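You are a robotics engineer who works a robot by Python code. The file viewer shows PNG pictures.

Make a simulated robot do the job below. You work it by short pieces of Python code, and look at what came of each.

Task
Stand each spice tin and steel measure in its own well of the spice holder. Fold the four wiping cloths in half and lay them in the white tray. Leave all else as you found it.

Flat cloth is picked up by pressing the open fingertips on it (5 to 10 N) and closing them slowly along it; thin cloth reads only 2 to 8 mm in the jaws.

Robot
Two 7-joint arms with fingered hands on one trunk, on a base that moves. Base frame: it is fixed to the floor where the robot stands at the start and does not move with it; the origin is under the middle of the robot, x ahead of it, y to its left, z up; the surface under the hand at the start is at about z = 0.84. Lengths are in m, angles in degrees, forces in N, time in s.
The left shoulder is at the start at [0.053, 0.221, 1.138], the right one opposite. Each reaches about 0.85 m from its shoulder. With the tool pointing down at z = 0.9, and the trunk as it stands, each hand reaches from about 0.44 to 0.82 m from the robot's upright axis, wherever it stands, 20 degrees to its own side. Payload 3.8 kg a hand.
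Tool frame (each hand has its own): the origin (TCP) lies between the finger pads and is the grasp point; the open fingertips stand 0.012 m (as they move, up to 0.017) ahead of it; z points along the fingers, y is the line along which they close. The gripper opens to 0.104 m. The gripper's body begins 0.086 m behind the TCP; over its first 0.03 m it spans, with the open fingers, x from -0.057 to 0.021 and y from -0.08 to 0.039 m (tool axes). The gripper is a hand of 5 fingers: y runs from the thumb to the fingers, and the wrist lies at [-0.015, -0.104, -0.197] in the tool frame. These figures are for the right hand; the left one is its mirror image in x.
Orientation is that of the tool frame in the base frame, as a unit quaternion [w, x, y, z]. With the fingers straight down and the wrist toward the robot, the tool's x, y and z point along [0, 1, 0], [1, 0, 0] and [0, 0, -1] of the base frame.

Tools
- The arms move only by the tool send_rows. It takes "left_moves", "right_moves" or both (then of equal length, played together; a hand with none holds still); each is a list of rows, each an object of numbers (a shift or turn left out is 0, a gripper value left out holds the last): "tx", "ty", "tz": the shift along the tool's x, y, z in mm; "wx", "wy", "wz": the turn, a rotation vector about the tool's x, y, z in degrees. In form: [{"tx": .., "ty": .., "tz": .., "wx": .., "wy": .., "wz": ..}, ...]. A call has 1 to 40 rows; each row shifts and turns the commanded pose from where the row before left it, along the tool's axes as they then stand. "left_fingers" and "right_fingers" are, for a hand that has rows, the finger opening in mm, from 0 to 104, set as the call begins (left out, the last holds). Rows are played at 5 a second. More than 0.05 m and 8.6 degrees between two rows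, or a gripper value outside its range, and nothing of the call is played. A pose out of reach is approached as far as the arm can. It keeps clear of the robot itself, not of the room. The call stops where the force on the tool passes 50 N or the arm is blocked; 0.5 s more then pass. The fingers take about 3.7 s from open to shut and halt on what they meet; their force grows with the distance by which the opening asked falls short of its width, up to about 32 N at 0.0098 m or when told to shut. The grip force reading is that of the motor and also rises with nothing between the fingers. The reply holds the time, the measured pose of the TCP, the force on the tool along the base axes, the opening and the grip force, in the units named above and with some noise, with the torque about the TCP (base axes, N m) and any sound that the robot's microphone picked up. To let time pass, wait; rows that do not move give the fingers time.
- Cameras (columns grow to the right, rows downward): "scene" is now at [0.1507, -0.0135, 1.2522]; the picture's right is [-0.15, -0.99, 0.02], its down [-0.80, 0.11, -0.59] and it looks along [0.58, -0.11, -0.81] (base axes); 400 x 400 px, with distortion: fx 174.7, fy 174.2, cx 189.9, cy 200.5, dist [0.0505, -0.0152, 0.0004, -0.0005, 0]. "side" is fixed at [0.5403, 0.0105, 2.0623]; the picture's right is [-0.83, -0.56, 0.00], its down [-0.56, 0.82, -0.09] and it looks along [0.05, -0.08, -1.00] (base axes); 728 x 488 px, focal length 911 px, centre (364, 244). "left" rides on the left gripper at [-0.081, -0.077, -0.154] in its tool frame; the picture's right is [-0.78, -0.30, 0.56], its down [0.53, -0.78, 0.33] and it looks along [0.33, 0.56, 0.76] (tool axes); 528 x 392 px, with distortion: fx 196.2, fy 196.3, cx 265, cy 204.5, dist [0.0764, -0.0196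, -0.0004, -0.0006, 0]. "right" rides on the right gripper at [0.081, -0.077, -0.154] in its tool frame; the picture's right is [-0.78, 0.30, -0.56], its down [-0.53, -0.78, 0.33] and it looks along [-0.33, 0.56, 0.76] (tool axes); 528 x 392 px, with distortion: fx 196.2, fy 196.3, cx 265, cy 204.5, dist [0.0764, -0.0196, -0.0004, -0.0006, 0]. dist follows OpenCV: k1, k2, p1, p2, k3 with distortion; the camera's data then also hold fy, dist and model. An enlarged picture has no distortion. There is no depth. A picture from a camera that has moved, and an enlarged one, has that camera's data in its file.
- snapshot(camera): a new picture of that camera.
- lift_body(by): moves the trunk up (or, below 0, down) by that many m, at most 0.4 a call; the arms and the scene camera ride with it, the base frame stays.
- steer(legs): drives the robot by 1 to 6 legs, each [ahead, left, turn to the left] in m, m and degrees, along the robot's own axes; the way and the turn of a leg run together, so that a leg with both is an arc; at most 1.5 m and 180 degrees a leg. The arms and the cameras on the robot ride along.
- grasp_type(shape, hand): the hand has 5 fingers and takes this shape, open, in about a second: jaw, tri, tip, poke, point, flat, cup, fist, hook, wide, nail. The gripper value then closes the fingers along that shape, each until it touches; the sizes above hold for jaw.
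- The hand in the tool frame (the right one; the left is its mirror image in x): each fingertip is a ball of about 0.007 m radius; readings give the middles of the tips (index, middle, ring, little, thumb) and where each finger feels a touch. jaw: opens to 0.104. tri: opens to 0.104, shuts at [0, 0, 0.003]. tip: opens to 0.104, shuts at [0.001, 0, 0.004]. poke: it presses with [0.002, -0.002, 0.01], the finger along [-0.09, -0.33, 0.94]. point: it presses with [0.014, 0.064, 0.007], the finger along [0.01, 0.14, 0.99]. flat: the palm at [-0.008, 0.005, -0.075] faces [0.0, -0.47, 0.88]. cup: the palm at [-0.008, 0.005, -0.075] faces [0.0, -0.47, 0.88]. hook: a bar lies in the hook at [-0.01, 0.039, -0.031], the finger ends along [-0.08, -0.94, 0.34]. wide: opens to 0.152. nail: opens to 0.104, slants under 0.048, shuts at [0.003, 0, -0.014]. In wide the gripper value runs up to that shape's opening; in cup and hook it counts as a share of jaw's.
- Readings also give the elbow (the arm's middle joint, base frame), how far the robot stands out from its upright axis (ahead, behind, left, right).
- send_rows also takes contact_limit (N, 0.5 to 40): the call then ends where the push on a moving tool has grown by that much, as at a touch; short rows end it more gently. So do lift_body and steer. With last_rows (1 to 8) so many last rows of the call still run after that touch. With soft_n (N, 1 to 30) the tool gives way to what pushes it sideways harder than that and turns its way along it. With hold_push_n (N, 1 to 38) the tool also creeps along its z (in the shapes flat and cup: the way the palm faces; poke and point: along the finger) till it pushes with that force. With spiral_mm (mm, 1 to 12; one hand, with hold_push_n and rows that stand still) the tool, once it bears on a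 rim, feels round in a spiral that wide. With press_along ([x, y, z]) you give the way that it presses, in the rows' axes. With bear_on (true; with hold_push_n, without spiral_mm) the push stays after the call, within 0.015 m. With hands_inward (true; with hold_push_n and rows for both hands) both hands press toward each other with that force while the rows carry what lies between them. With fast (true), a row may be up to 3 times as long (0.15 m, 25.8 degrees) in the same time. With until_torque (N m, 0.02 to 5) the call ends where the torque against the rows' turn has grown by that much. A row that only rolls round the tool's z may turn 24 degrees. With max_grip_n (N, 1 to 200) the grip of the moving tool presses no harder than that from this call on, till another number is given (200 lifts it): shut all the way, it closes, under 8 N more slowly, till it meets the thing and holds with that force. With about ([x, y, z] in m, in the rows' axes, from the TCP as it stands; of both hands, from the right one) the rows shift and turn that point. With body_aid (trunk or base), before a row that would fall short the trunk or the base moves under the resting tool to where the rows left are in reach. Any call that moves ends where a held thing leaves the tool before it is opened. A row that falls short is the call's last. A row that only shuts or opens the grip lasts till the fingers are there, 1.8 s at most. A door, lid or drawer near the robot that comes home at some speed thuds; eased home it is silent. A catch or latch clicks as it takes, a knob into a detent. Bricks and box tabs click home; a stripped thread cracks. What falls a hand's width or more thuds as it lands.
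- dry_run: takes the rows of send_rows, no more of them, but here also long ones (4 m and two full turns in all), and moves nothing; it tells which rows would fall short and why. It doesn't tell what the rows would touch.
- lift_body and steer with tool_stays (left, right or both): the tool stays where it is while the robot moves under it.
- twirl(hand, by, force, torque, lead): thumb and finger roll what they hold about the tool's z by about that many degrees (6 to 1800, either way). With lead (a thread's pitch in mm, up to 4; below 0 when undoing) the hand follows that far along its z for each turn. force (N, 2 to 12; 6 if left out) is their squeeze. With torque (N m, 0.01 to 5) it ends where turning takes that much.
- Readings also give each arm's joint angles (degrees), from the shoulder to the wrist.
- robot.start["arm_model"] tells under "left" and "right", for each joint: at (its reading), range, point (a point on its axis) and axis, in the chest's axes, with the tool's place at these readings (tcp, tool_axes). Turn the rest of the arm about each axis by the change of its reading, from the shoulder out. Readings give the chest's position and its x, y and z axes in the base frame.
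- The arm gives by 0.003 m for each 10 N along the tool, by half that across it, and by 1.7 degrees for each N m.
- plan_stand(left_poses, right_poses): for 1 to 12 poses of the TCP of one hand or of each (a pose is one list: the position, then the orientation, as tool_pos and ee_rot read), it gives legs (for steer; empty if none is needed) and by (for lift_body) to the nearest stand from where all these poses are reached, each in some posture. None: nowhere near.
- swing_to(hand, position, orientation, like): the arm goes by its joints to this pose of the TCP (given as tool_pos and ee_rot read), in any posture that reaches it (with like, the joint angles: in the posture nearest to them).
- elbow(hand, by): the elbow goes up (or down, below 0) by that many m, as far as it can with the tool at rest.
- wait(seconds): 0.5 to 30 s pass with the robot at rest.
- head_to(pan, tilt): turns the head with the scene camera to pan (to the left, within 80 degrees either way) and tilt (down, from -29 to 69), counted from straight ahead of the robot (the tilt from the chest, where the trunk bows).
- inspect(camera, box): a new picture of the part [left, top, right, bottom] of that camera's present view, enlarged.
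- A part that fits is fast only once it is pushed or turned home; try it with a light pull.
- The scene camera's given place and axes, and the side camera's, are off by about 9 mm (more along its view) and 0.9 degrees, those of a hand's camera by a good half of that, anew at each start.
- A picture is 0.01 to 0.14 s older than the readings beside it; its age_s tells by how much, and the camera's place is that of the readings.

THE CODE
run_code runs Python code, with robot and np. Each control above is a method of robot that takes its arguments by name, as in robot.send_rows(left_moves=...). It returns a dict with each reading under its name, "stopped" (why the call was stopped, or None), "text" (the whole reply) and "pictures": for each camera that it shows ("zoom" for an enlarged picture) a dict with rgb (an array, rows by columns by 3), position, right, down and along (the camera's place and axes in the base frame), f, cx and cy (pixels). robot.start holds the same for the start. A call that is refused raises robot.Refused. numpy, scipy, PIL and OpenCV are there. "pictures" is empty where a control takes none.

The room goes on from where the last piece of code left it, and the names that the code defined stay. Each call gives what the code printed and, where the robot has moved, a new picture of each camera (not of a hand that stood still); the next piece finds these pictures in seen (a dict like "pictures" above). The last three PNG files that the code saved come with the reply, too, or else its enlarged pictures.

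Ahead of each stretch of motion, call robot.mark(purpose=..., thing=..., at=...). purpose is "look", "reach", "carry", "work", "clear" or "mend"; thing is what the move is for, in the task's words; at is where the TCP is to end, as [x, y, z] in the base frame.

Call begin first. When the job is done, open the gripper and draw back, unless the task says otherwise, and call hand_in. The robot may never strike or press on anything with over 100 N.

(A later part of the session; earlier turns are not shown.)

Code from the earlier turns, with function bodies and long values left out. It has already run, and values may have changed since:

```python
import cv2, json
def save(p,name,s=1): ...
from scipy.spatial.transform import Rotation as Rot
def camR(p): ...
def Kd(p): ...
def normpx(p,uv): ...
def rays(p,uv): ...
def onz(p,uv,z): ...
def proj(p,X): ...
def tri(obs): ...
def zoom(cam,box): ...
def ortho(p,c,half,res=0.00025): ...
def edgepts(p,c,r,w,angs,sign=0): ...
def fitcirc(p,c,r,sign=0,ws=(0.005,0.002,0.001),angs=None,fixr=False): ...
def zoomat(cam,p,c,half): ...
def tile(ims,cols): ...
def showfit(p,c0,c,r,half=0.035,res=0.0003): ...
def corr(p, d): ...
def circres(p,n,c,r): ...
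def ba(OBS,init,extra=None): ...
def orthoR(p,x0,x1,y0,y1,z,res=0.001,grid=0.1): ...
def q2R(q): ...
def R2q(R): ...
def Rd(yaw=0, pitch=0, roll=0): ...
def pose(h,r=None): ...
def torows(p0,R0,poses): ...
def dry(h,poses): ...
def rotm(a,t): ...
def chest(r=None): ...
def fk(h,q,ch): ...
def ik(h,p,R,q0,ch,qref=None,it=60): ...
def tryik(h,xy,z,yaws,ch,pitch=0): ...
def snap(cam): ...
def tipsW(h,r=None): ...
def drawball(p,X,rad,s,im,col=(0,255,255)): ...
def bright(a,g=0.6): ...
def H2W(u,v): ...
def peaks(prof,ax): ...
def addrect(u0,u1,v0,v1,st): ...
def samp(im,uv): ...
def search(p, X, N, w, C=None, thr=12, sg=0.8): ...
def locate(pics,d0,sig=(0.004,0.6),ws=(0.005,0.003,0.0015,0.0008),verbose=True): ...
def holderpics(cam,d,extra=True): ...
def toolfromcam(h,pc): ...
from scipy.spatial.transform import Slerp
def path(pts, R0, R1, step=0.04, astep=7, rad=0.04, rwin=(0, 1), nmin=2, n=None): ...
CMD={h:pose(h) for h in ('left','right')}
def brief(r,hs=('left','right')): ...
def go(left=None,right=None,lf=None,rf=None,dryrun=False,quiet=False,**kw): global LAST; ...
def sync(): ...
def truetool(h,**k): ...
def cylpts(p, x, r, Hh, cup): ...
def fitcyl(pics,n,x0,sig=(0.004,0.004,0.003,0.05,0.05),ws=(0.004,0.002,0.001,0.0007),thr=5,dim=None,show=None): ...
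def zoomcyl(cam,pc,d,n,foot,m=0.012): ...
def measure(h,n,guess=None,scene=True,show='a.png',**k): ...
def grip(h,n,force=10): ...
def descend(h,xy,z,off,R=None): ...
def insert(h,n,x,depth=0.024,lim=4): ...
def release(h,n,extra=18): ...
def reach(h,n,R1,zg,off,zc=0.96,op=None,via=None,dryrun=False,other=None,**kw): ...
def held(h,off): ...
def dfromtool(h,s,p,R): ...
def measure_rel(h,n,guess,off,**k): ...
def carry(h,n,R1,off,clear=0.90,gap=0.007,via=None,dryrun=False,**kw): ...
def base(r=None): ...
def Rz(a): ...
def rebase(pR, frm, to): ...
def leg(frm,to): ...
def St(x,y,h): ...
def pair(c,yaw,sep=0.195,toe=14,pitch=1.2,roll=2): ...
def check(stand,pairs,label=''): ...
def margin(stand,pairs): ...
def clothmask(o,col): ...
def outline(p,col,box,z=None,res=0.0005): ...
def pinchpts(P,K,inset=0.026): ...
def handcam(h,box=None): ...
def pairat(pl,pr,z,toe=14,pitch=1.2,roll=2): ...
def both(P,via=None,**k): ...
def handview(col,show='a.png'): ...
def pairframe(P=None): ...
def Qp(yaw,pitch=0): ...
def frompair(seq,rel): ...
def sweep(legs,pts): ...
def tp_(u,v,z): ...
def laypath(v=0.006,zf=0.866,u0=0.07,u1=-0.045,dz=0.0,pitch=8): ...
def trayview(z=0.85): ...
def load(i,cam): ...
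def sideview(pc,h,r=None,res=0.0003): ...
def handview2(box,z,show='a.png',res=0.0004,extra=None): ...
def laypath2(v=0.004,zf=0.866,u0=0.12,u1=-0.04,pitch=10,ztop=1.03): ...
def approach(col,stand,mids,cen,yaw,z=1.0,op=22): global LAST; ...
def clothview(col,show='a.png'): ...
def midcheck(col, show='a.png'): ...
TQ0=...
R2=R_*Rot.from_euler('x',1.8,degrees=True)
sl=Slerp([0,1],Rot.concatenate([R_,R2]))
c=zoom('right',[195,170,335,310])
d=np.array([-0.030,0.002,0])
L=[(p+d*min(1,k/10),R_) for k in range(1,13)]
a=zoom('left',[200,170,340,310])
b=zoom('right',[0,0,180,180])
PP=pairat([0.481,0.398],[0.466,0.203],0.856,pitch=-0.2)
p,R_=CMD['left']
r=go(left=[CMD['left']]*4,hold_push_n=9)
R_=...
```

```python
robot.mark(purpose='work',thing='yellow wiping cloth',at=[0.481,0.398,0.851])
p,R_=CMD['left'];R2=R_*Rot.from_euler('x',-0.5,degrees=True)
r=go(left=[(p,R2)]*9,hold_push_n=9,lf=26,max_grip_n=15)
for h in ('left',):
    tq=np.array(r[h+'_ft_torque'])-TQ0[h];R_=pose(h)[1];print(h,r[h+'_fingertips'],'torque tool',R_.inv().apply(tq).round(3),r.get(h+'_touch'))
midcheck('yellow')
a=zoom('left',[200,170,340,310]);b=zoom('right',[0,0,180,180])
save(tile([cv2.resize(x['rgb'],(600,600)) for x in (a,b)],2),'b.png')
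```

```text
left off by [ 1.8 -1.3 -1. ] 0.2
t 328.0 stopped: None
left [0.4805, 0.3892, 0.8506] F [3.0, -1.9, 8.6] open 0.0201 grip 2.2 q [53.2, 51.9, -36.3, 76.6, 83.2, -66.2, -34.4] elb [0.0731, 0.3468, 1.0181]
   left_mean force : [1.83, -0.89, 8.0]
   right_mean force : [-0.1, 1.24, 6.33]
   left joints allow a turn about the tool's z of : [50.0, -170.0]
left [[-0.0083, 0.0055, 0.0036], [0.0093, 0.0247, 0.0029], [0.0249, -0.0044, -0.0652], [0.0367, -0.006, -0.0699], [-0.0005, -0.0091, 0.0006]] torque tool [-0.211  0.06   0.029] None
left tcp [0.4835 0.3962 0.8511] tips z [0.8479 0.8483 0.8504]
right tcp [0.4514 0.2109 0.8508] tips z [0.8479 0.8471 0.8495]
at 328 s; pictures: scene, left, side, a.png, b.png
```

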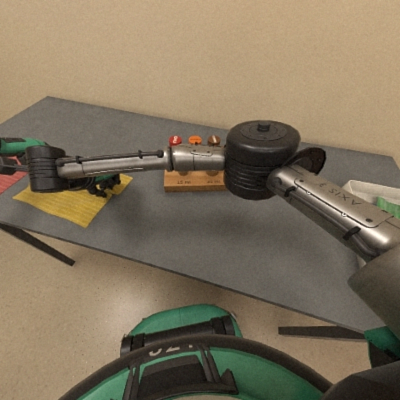

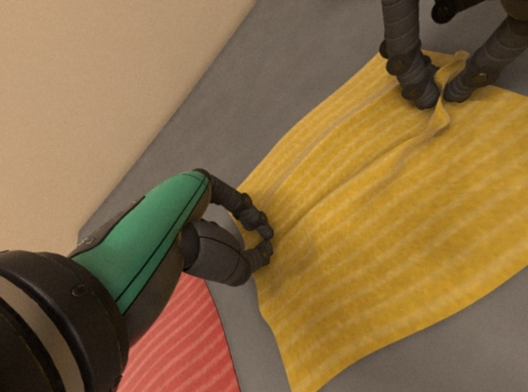

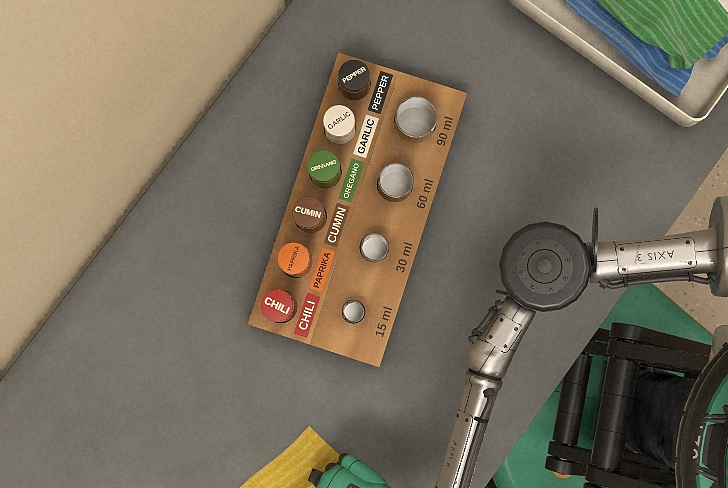

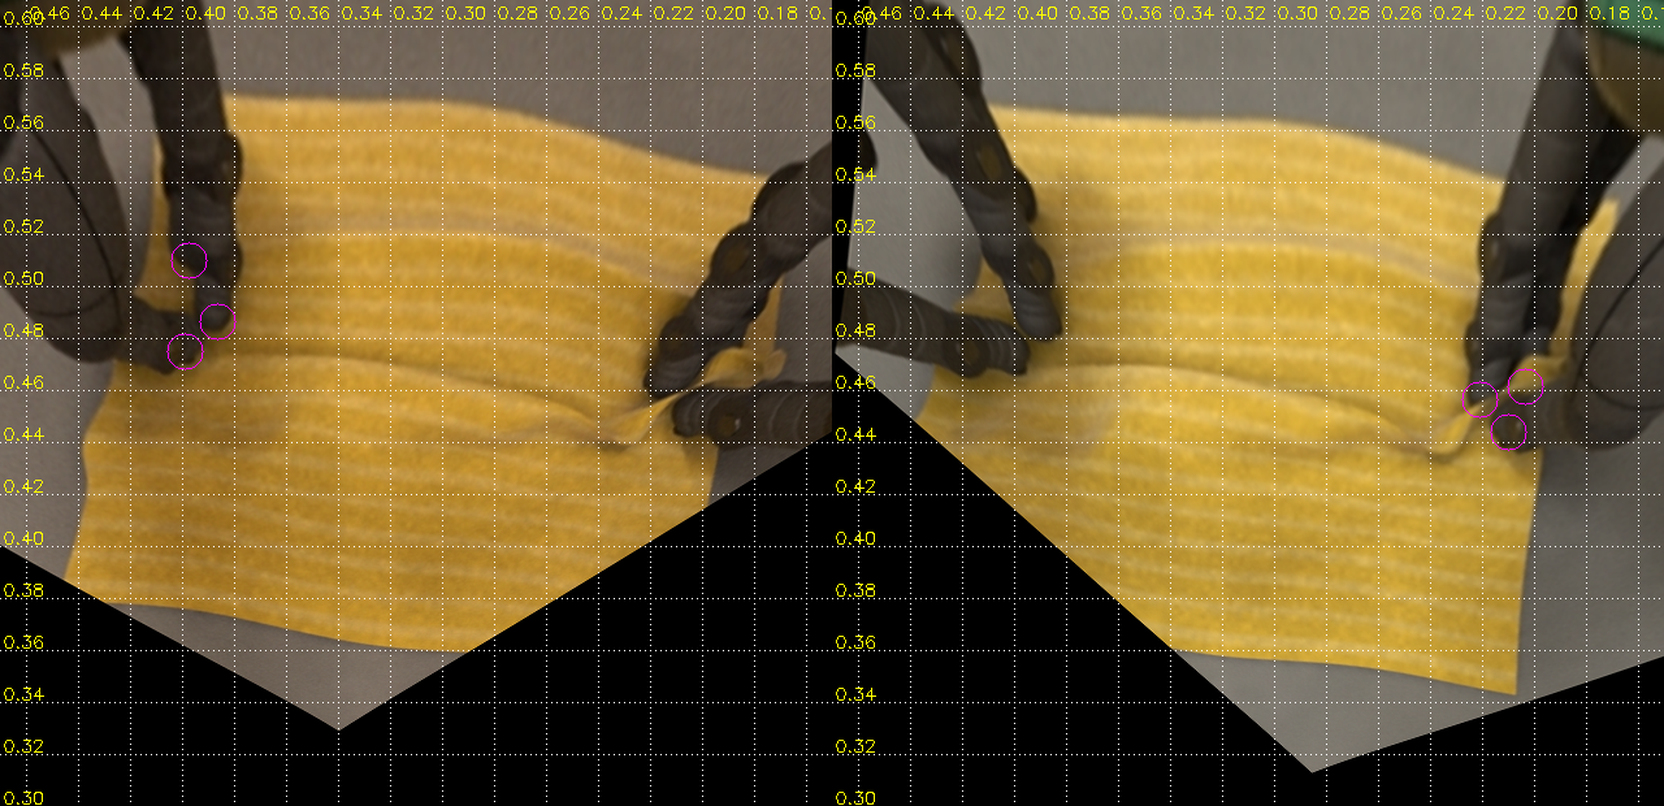

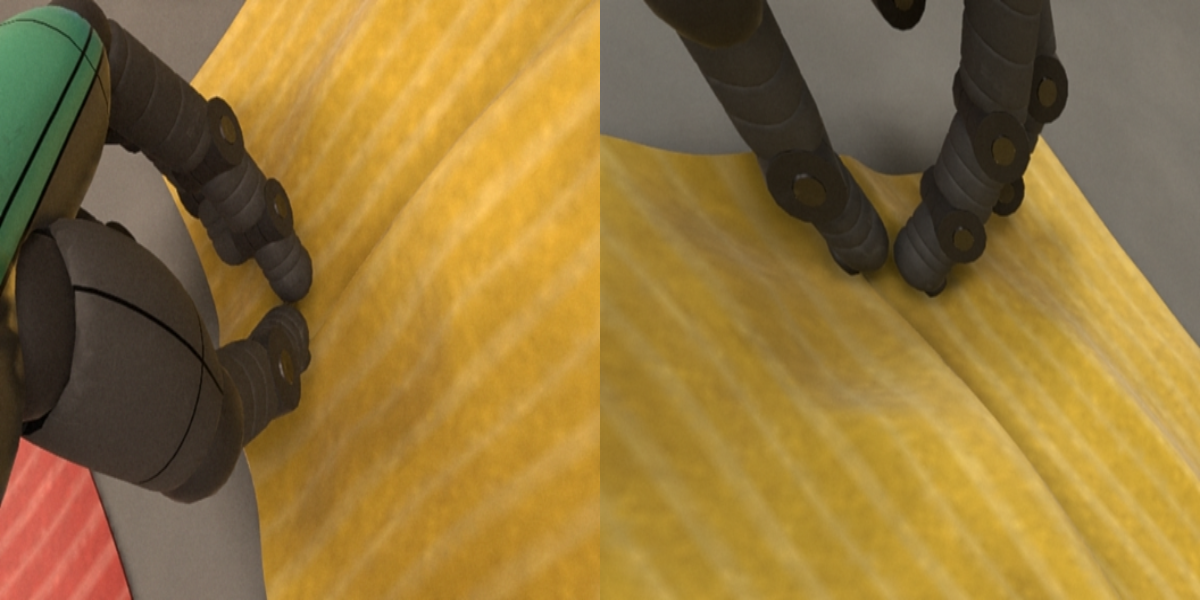

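```python
robot.mark(purpose='mend',thing='yellow wiping cloth',at=[0.366,0.413,0.853])
PP=pairat([0.413,0.409],[0.398,0.214],0.8565,pitch=2.5)
p,R_=CMD['left']
r=go(left=path([p,p+[0,0,0.03],PP['left'][0]+[0,0,0.026],PP['left'][0]],R_,PP['left'][1],n=11,rad=0.012),lf=16)
r=go(left=[CMD['left']]*3,hold_push_n=6,quiet=True)
p,R_=CMD['left']
r=go(left=path([p,p+[-0.048,0.003,0]],R_,R_,n=10),hold_push_n=6)
midcheck('yellow')
a=zoom('left',[200,130,400,330]);b=zoom('right',[0,0,200,200])
save(tile([cv2.resize(x['rgb'],(600,600)) for x in (a,b)],2),'b.png')
```

```text
left off by [57.3 -9.  17.9] 2.2
t 329.8 stopped: stopped in row 4 (left hand): the held thing left the tool; the commanded pose is now the measured one
left [0.4673, 0.393, 0.8739] F [0.0, -0.1, 0.7] open 0.0177 grip 0.0 q [53.3, 54.8, -34.7, 80.1, 84.4, -68.9, -32.5] elb [0.062, 0.353, 1.0271]
   left joints allow a turn about the tool's z of : [60.0, -190.0]
   stopped in row 4 (left hand) : the held thing left the tool; the commanded pose is now the measured one
left off by [ 0.1 -0.5 -6.7] 0.0
left off by [  0.4  -0.7 -15.9] 0.1
t 333.4 stopped: None
left [0.4198, 0.3948, 0.8513] F [1.5, 0.1, 3.4] open 0.016 grip 0.1 q [41.9, 63.5, -30.8, 88.2, 89.7, -63.4, -33.7] elb [0.0101, 0.359, 1.0328]
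   left joints allow a turn about the tool's z of : [90.0, -200.0]
left tcp [0.4228 0.4018 0.8518] tips z [0.8482 0.8484 0.8483]
right tcp [0.4516 0.2112 0.8511] tips z [0.8475 0.8474 0.8488]
at 333 s; pictures: scene, left, side, a.png, b.png
```

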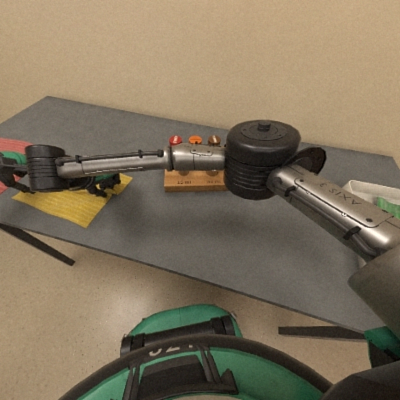

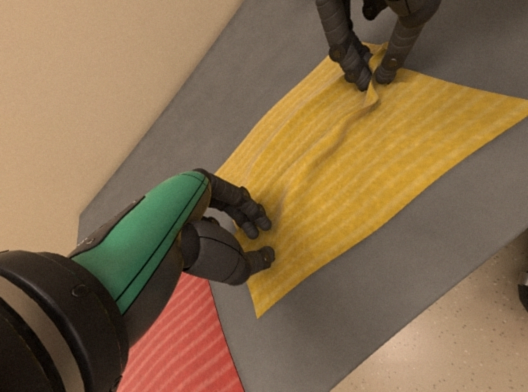

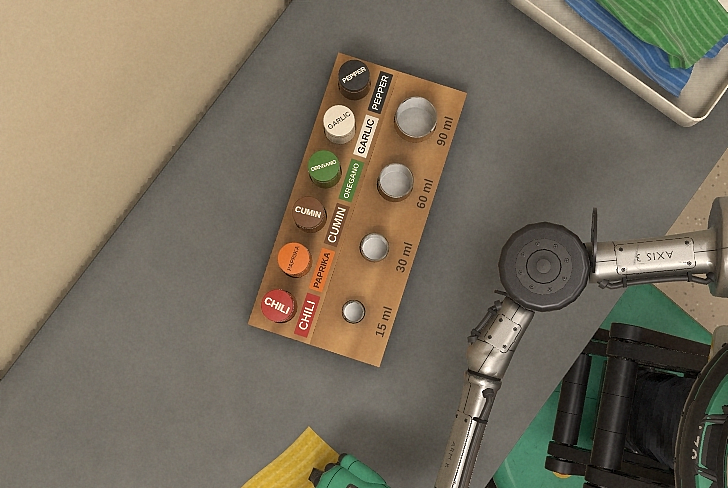

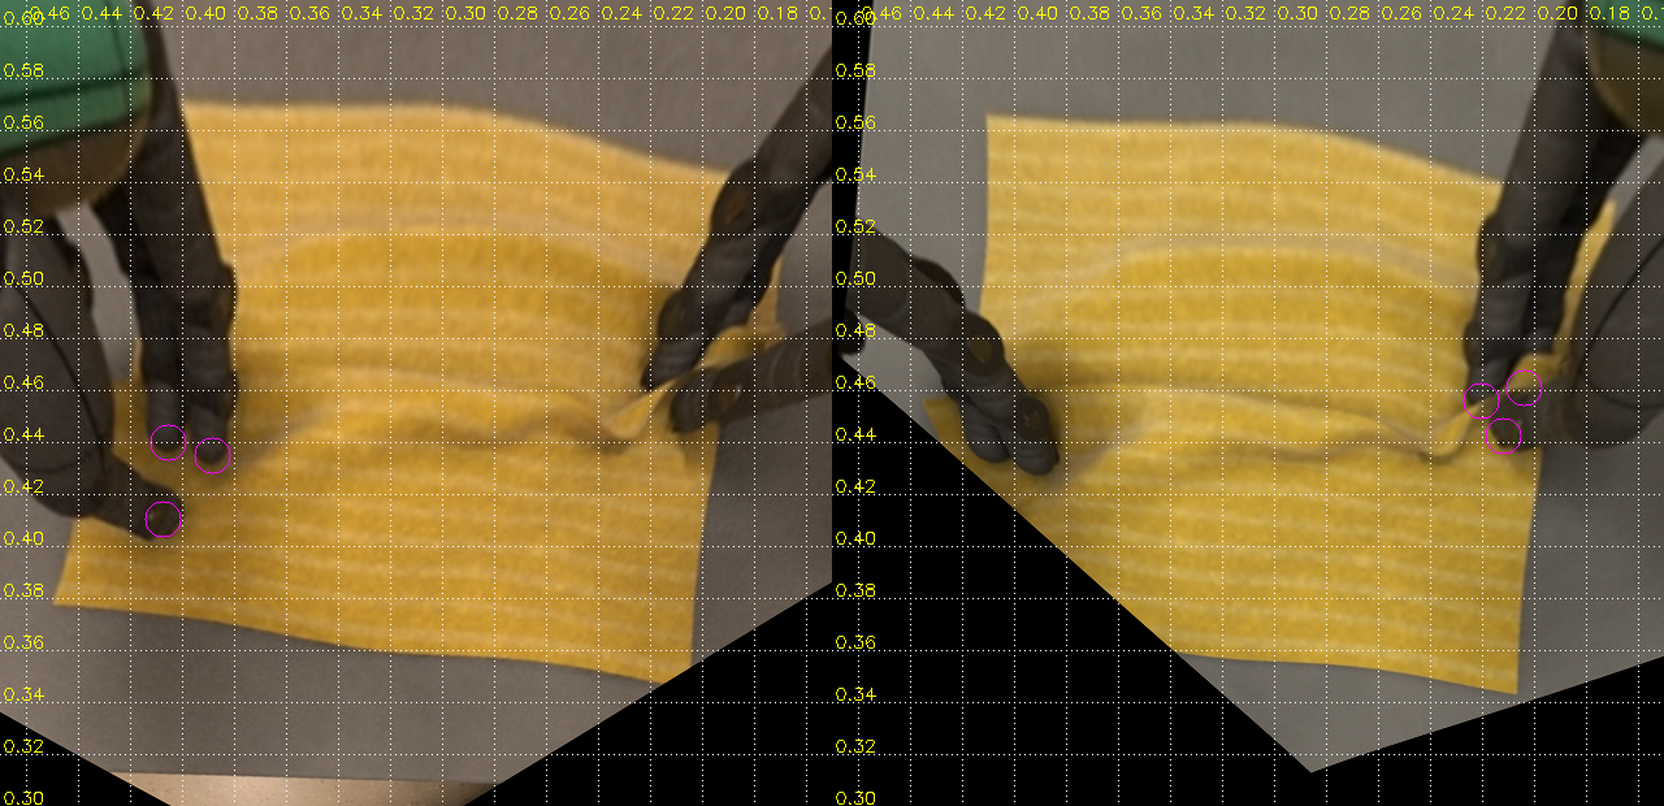

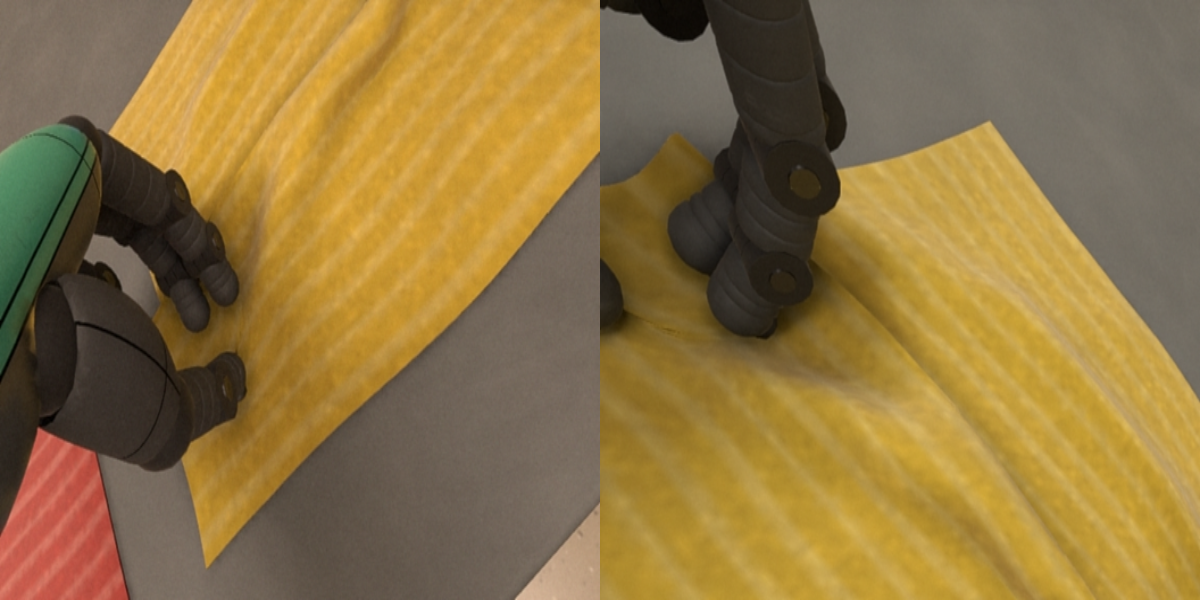

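```python
def go2(h,L,**kw):
    # finish a one-hand path although a false 'held thing left' stop may cut it
    r=go(**{h:L},**kw)
    if r['stopped'] and 'held thing' in r['stopped']:
        p=pose(h)[0];k=int(np.argmin([np.linalg.norm(q-p) for q,_ in L]))
        kw={a:b for a,b in kw.items() if a not in('lf','rf')}
        r=go(**{h:L[min(k+1,len(L)-1):]},**kw)
    return r
p,R_=CMD['left'];R2=R_*Rot.from_euler('x',-6,degrees=True)
L=[(p+[0,0,0.0008],R2)]*2+path([p+[0,0,0.0008],p+[-0.046,0.004,0.0008]],R2,R2,n=10)
r=go2('left',L,hold_push_n=6)
midcheck('yellow')
a=zoom('left',[200,130,400,330]);b=zoom('right',[0,0,200,200])
save(tile([cv2.resize(x['rgb'],(600,600)) for x in (a,b)],2),'b.png')
```

```text
left off by [ 1.8 -1.1  0.9] 0.3
t 336.2 stopped: None
left [0.3756, 0.3977, 0.853] F [6.0, -2.5, 8.8] open 0.016 grip 0.0 q [22.6, 76.6, -20.7, 96.1, 105.7, -50.4, -41.8] elb [-0.0498, 0.3621, 1.07]
   left joints allow a turn about the tool's z of : [140.0, -190.0]
left tcp [0.3786 0.4047 0.8535] tips z [0.8516 0.8513 0.8499]
right tcp [0.4518 0.2107 0.8512] tips z [0.8476 0.8492 0.8489]
at 336 s; pictures: scene, left, side, a.png, b.png
```

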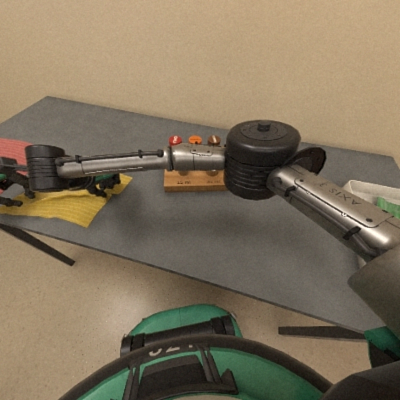

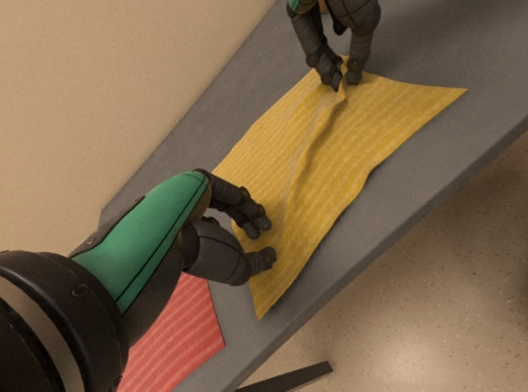

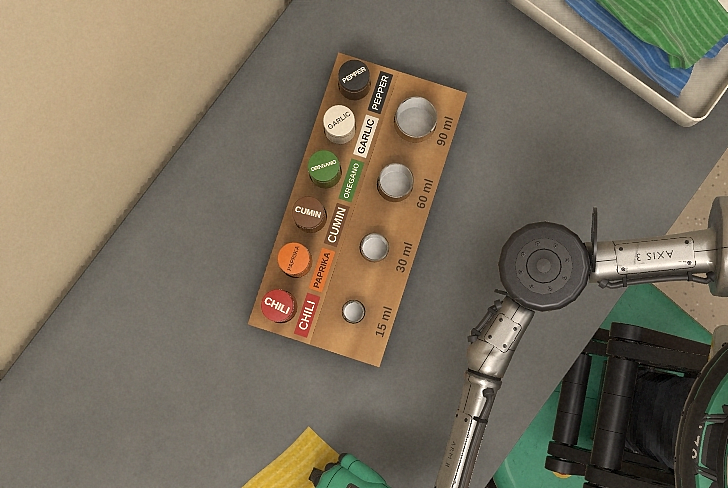

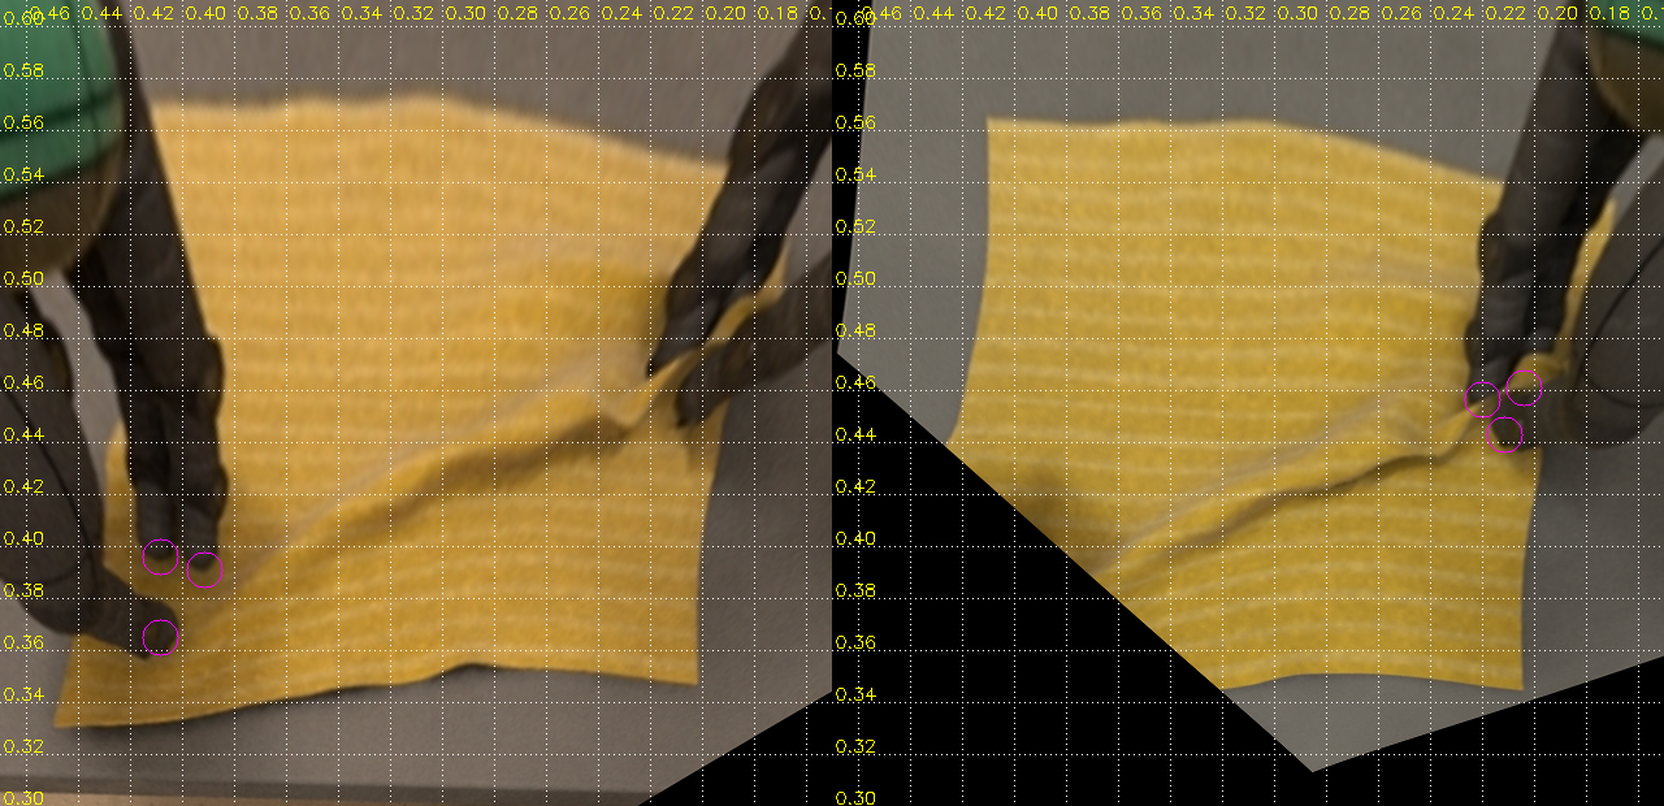

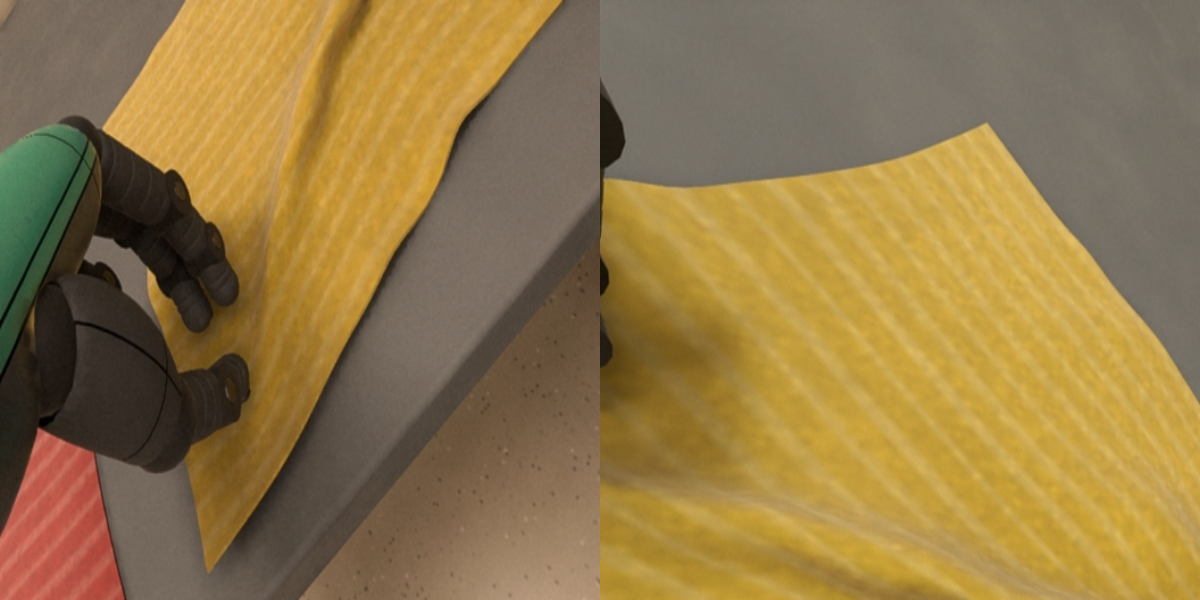

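```python
robot.mark(purpose='mend',thing='yellow wiping cloth',at=[0.464,0.398,0.853])
PP=pairat([0.464,0.398],[0.451,0.203],0.8565,pitch=0.3)
p,R_=CMD['left']
r=go2('left',path([p,p+[0,0,0.018]],R_,R_,n=3),quiet=True)
p,R_=CMD['left']
r=go2('left',path([p,p+[0.01,0,0.02],PP['left'][0]+[0,0,0.026],PP['left'][0]],R_,PP['left'][1],n=11,rad=0.015),lf=56)
assert np.linalg.norm(pose('left')[0]-PP['left'][0])<0.004
TQ0['left']=np.array(r['left_ft_torque'])
r=go(left=[CMD['left']]*4,hold_push_n=8)
for h in ('left',):
    tq=np.array(r[h+'_ft_torque'])-TQ0[h];R_=pose(h)[1];print(h,r[h+'_fingertips'],'torque tool',R_.inv().apply(tq).round(3),r.get(h+'_touch'))
midcheck('yellow')
a=zoom('left',[200,170,340,310]);b=zoom('right',[0,0,180,180])
save(tile([cv2.resize(x['rgb'],(600,600)) for x in (a,b)],2),'b.png')
```

```text
left off by [-2.9  1.2 -5.4] 0.1
t 339.8 stopped: None
left [0.4616, 0.3909, 0.8557] F [0.0, 0.0, 0.6] open 0.0534 grip 0.2 q [49.3, 54.9, -32.8, 81.5, 83.0, -67.1, -32.4] elb [0.0542, 0.3501, 1.0179]
   left joints allow a turn about the tool's z of : [60.0, -190.0]
left off by [ 1.2 -0.3 -4.1] 0.3
t 340.8 stopped: None
left [0.4622, 0.3907, 0.8519] F [0.0, -0.2, 8.7] open 0.0544 grip 0.0 q [49.1, 54.5, -32.9, 81.1, 82.7, -66.6, -32.7] elb [0.055, 0.3491, 1.0161]
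   left_mean force : [0.34, 0.21, 3.83]
   right_mean force : [0.11, 0.99, 2.54]
   left joints allow a turn about the tool's z of : [60.0, -190.0]
left [[-0.0094, 0.0349, 0.0036], [0.0084, 0.0353, 0.0043], [0.0252, -0.0074, -0.0543], [0.0361, -0.0089, -0.0617], [0.0, -0.0365, 0.0028]] torque tool [ 0.044  0.038 -0.011] None
left tcp [0.4652 0.3977 0.8524] tips z [0.8493 0.8481 0.8494]
right tcp [0.4514 0.2109 0.8511] tips z [0.8475 0.8491 0.8488]
at 341 s; pictures: scene, left, side, a.png, b.png
```

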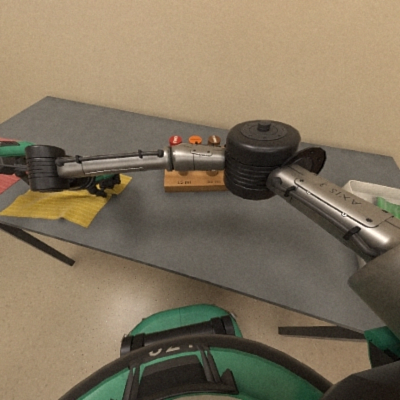

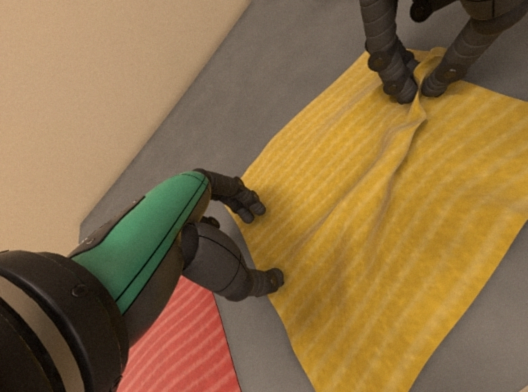

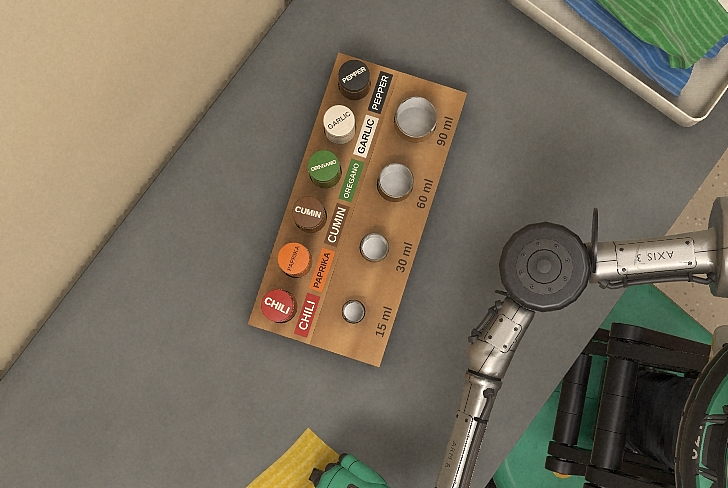

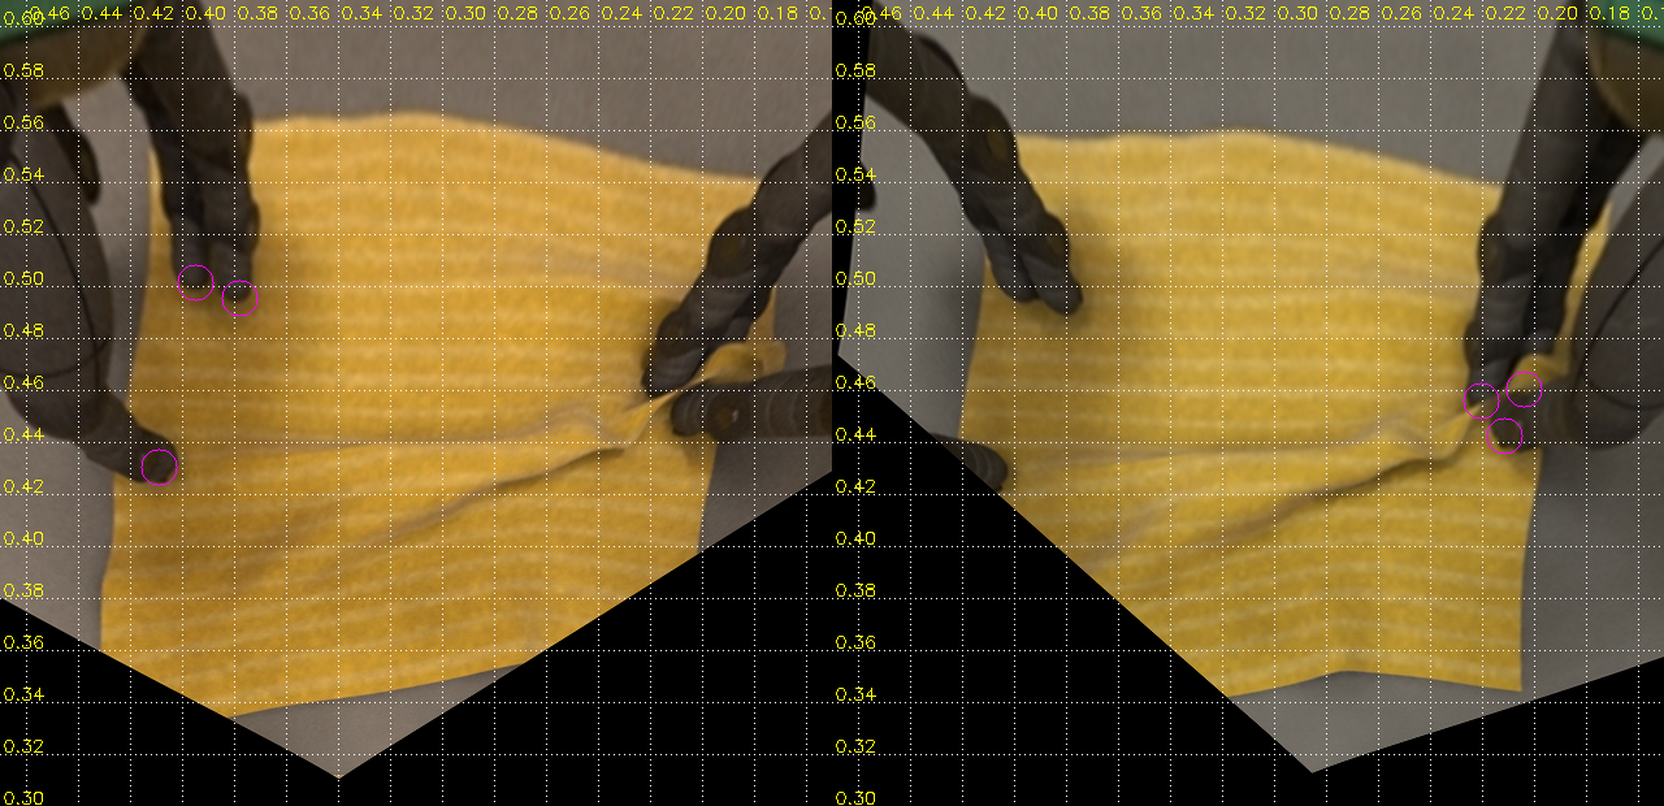

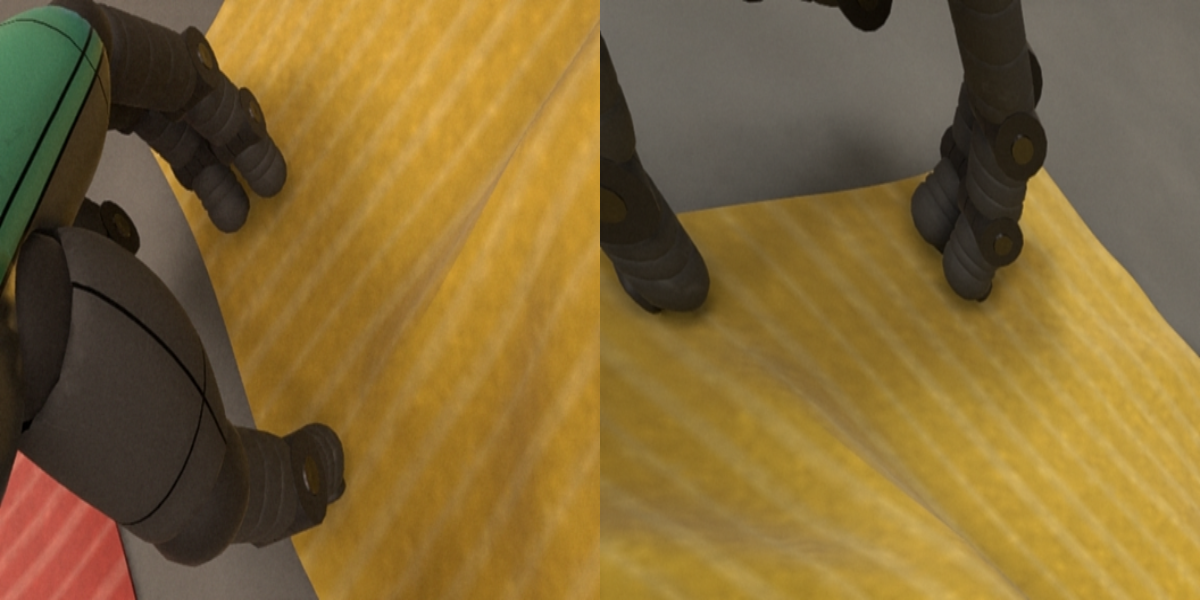

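```python
p,R_=CMD['left']
r=go2('left',[(p+[0,0,0.009],R_),(p+[-0.004,0,0.012],R_),(p+[-0.010,0.001,0.009],R_),(p+[-0.010,0.001,0.004],R_)],quiet=True)
robot.mark(purpose='work',thing='yellow wiping cloth',at=[0.455,0.399,0.851])
r=go(left=[CMD['left']]*4,hold_push_n=8)
print(r['left_fingertips'],pose('left')[1].inv().apply(np.array(r['left_ft_torque'])-TQ0['left']).round(3))
r=go(left=[CMD['left']]*7,hold_push_n=8,lf=26,max_grip_n=15)
for h in ('left',):
    tq=np.array(r[h+'_ft_torque'])-TQ0[h];R_=pose(h)[1];print(h,r[h+'_fingertips'],'torque tool',R_.inv().apply(tq).round(3),r.get(h+'_touch'))
midcheck('yellow')
a=zoom('left',[200,170,340,310]);b=zoom('right',[0,0,180,180])
save(tile([cv2.resize(x['rgb'],(600,600)) for x in (a,b)],2),'b.png')
```

```text
left off by [-0.6 -0.7 -3.5] 0.3
t 343.1 stopped: None
left [0.4518, 0.3906, 0.8516] F [-0.2, -1.0, 7.8] open 0.0564 grip 0.1 q [47.1, 56.3, -31.9, 83.2, 83.7, -66.3, -32.5] elb [0.0439, 0.3512, 1.0181]
   left_mean force : [-0.12, -0.76, 5.96]
   right_mean force : [0.11, 1.17, 2.2]
   left joints allow a turn about the tool's z of : [70.0, -190.0]
[[-0.0094, 0.0349, 0.0036], [0.0093, 0.0354, 0.0026], [0.0252, -0.0074, -0.0543], [0.0361, -0.0089, -0.0617], [0.0007, -0.0371, 0.0032]] [0.043 0.028 0.079]
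t 345.6 stopped: None
left [0.4529, 0.3905, 0.8507] F [2.2, -0.6, 9.2] open 0.0184 grip 0.8 q [46.8, 56.3, -31.8, 83.1, 83.8, -65.8, -32.8] elb [0.0439, 0.351, 1.017]
   left_mean force : [2.09, -0.73, 7.01]
   right_mean force : [-0.51, 1.18, 2.06]
   left joints allow a turn about the tool's z of : [70.0, -190.0]
left [[-0.0073, 0.01, 0.0033], [0.0082, 0.0154, 0.0032], [0.0251, -0.0059, -0.0587], [0.0368, -0.0076, -0.065], [0.0009, -0.014, 0.0016]] torque tool [-0.142  0.015  0.025] None
left tcp [0.4559 0.3975 0.8512] tips z [0.8482 0.8479 0.8494]
right tcp [0.4513 0.2107 0.8512] tips z [0.8476 0.8489 0.8489]
at 346 s; pictures: scene, left, side, a.png, b.png
```

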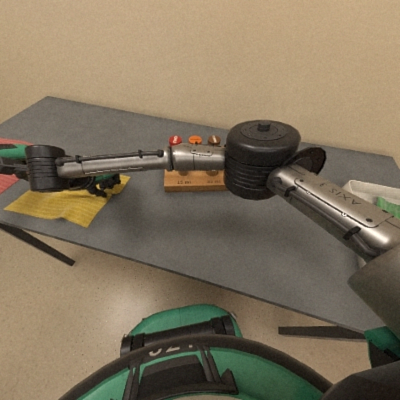

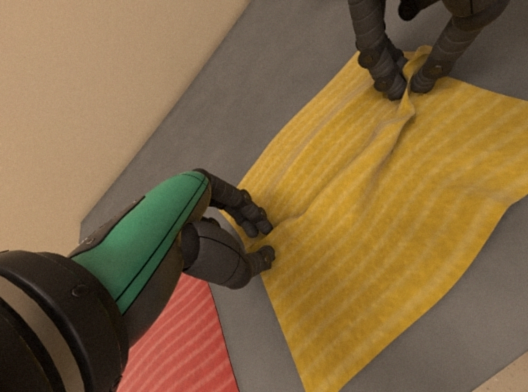

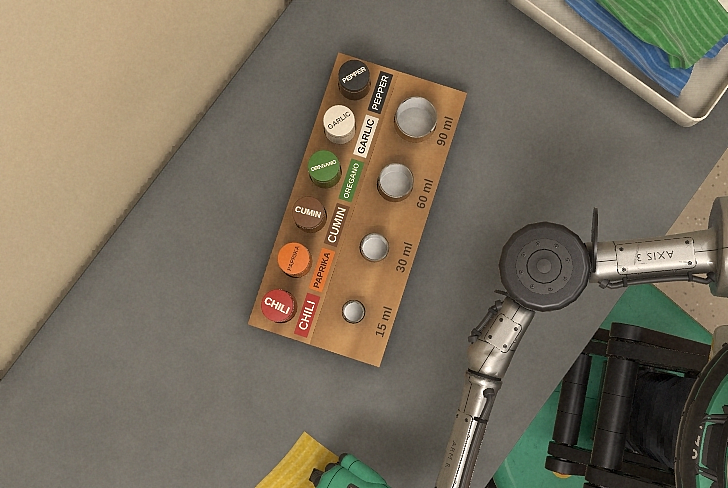

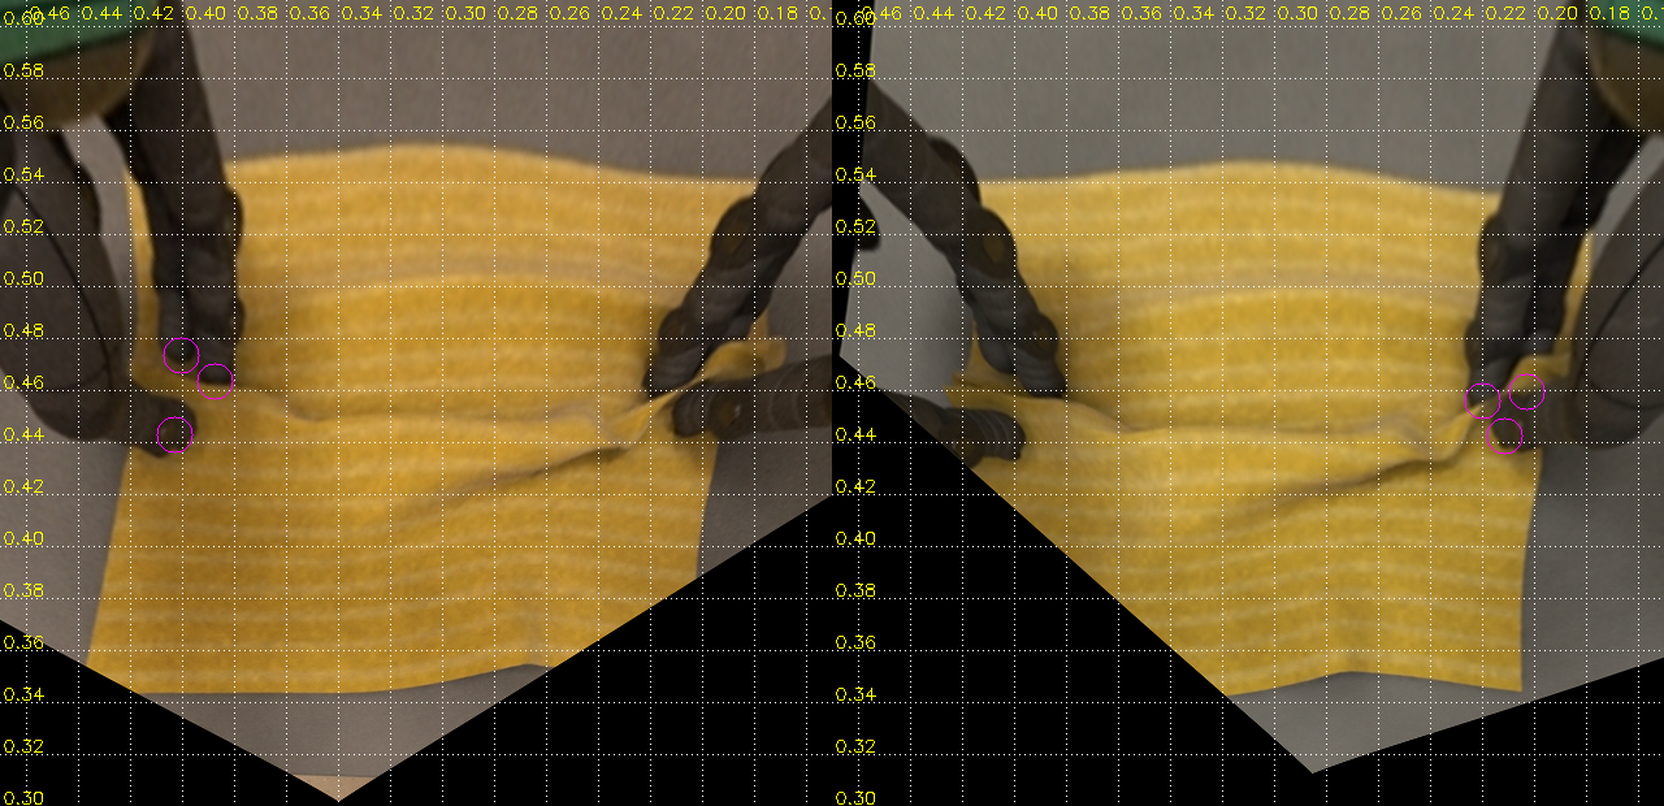

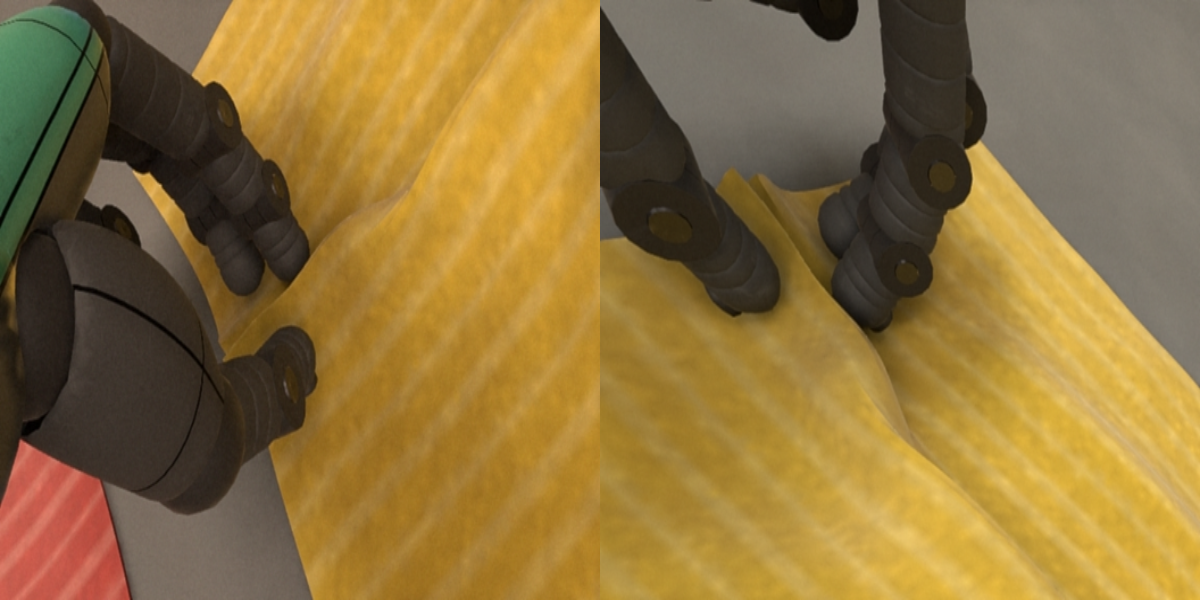

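```python
r=go(left=[CMD['left']]*6,hold_push_n=7,lf=0,max_grip_n=15)
print(r['left_fingertips'])
a=zoom('left',[200,170,340,310]);b=zoom('right',[0,0,180,180])
save(tile([cv2.resize(x['rgb'],(600,600)) for x in (a,b)],2),'b.png')
if r['left_opening']>0.002 and r['left_gripper_force']>8:
    c0,Q0,REL=pairframe()
    for h in REL: REL[h]=(REL[h][0]*[1,1,0],REL[h][1])
    robot.mark(purpose='carry',thing='yellow wiping cloth',at=[float(c0[0]),float(c0[1]),0.92])
    r=go(**frompair(path([c0,[c0[0],c0[1],0.92]],Q0,Q0,step=0.012),REL))
```

```text
t 347.7 stopped: None
left [0.4527, 0.39, 0.8509] F [2.1, -1.6, 7.4] open 0.0105 grip 15.1 q [46.9, 56.2, -31.8, 83.1, 83.8, -66.0, -32.7] elb [0.0439, 0.351, 1.017]
   left_mean force : [2.69, -1.42, 7.44]
   right_mean force : [-0.42, 1.35, 1.94]
   left joints allow a turn about the tool's z of : [70.0, -190.0]
[[-0.0081, 0.0076, 0.0025], [0.0086, 0.0106, 0.0034], [0.0251, -0.0041, -0.0655], [0.0362, -0.0065, -0.0701], [-0.0007, -0.0078, -0.0001]]
left off by [-0.7  1.  -4.3] 0.6
t 350.0 stopped: None
left [0.452, 0.391, 0.9152] F [-0.1, -0.9, 0.2] open 0.0065 grip 15.2 q [53.0, 57.5, -30.3, 85.5, 84.3, -73.7, -28.4] elb [0.0511, 0.358, 1.0362]
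right [0.4513, 0.2087, 0.9228] F [-0.8, 1.1, 0.1] open 0.0054 grip 14.4 q [92.2, -7.5, -87.2, 78.6, 45.2, -96.7, 98.3] elb [0.4251, -0.148, 1.1081]
   left joints allow a turn about the tool's z of : [70.0, -200.0]
   right joints allow a turn about the tool's z of : [30.0, -150.0]
at 350 s; pictures: scene, right, left, side, b.png
```

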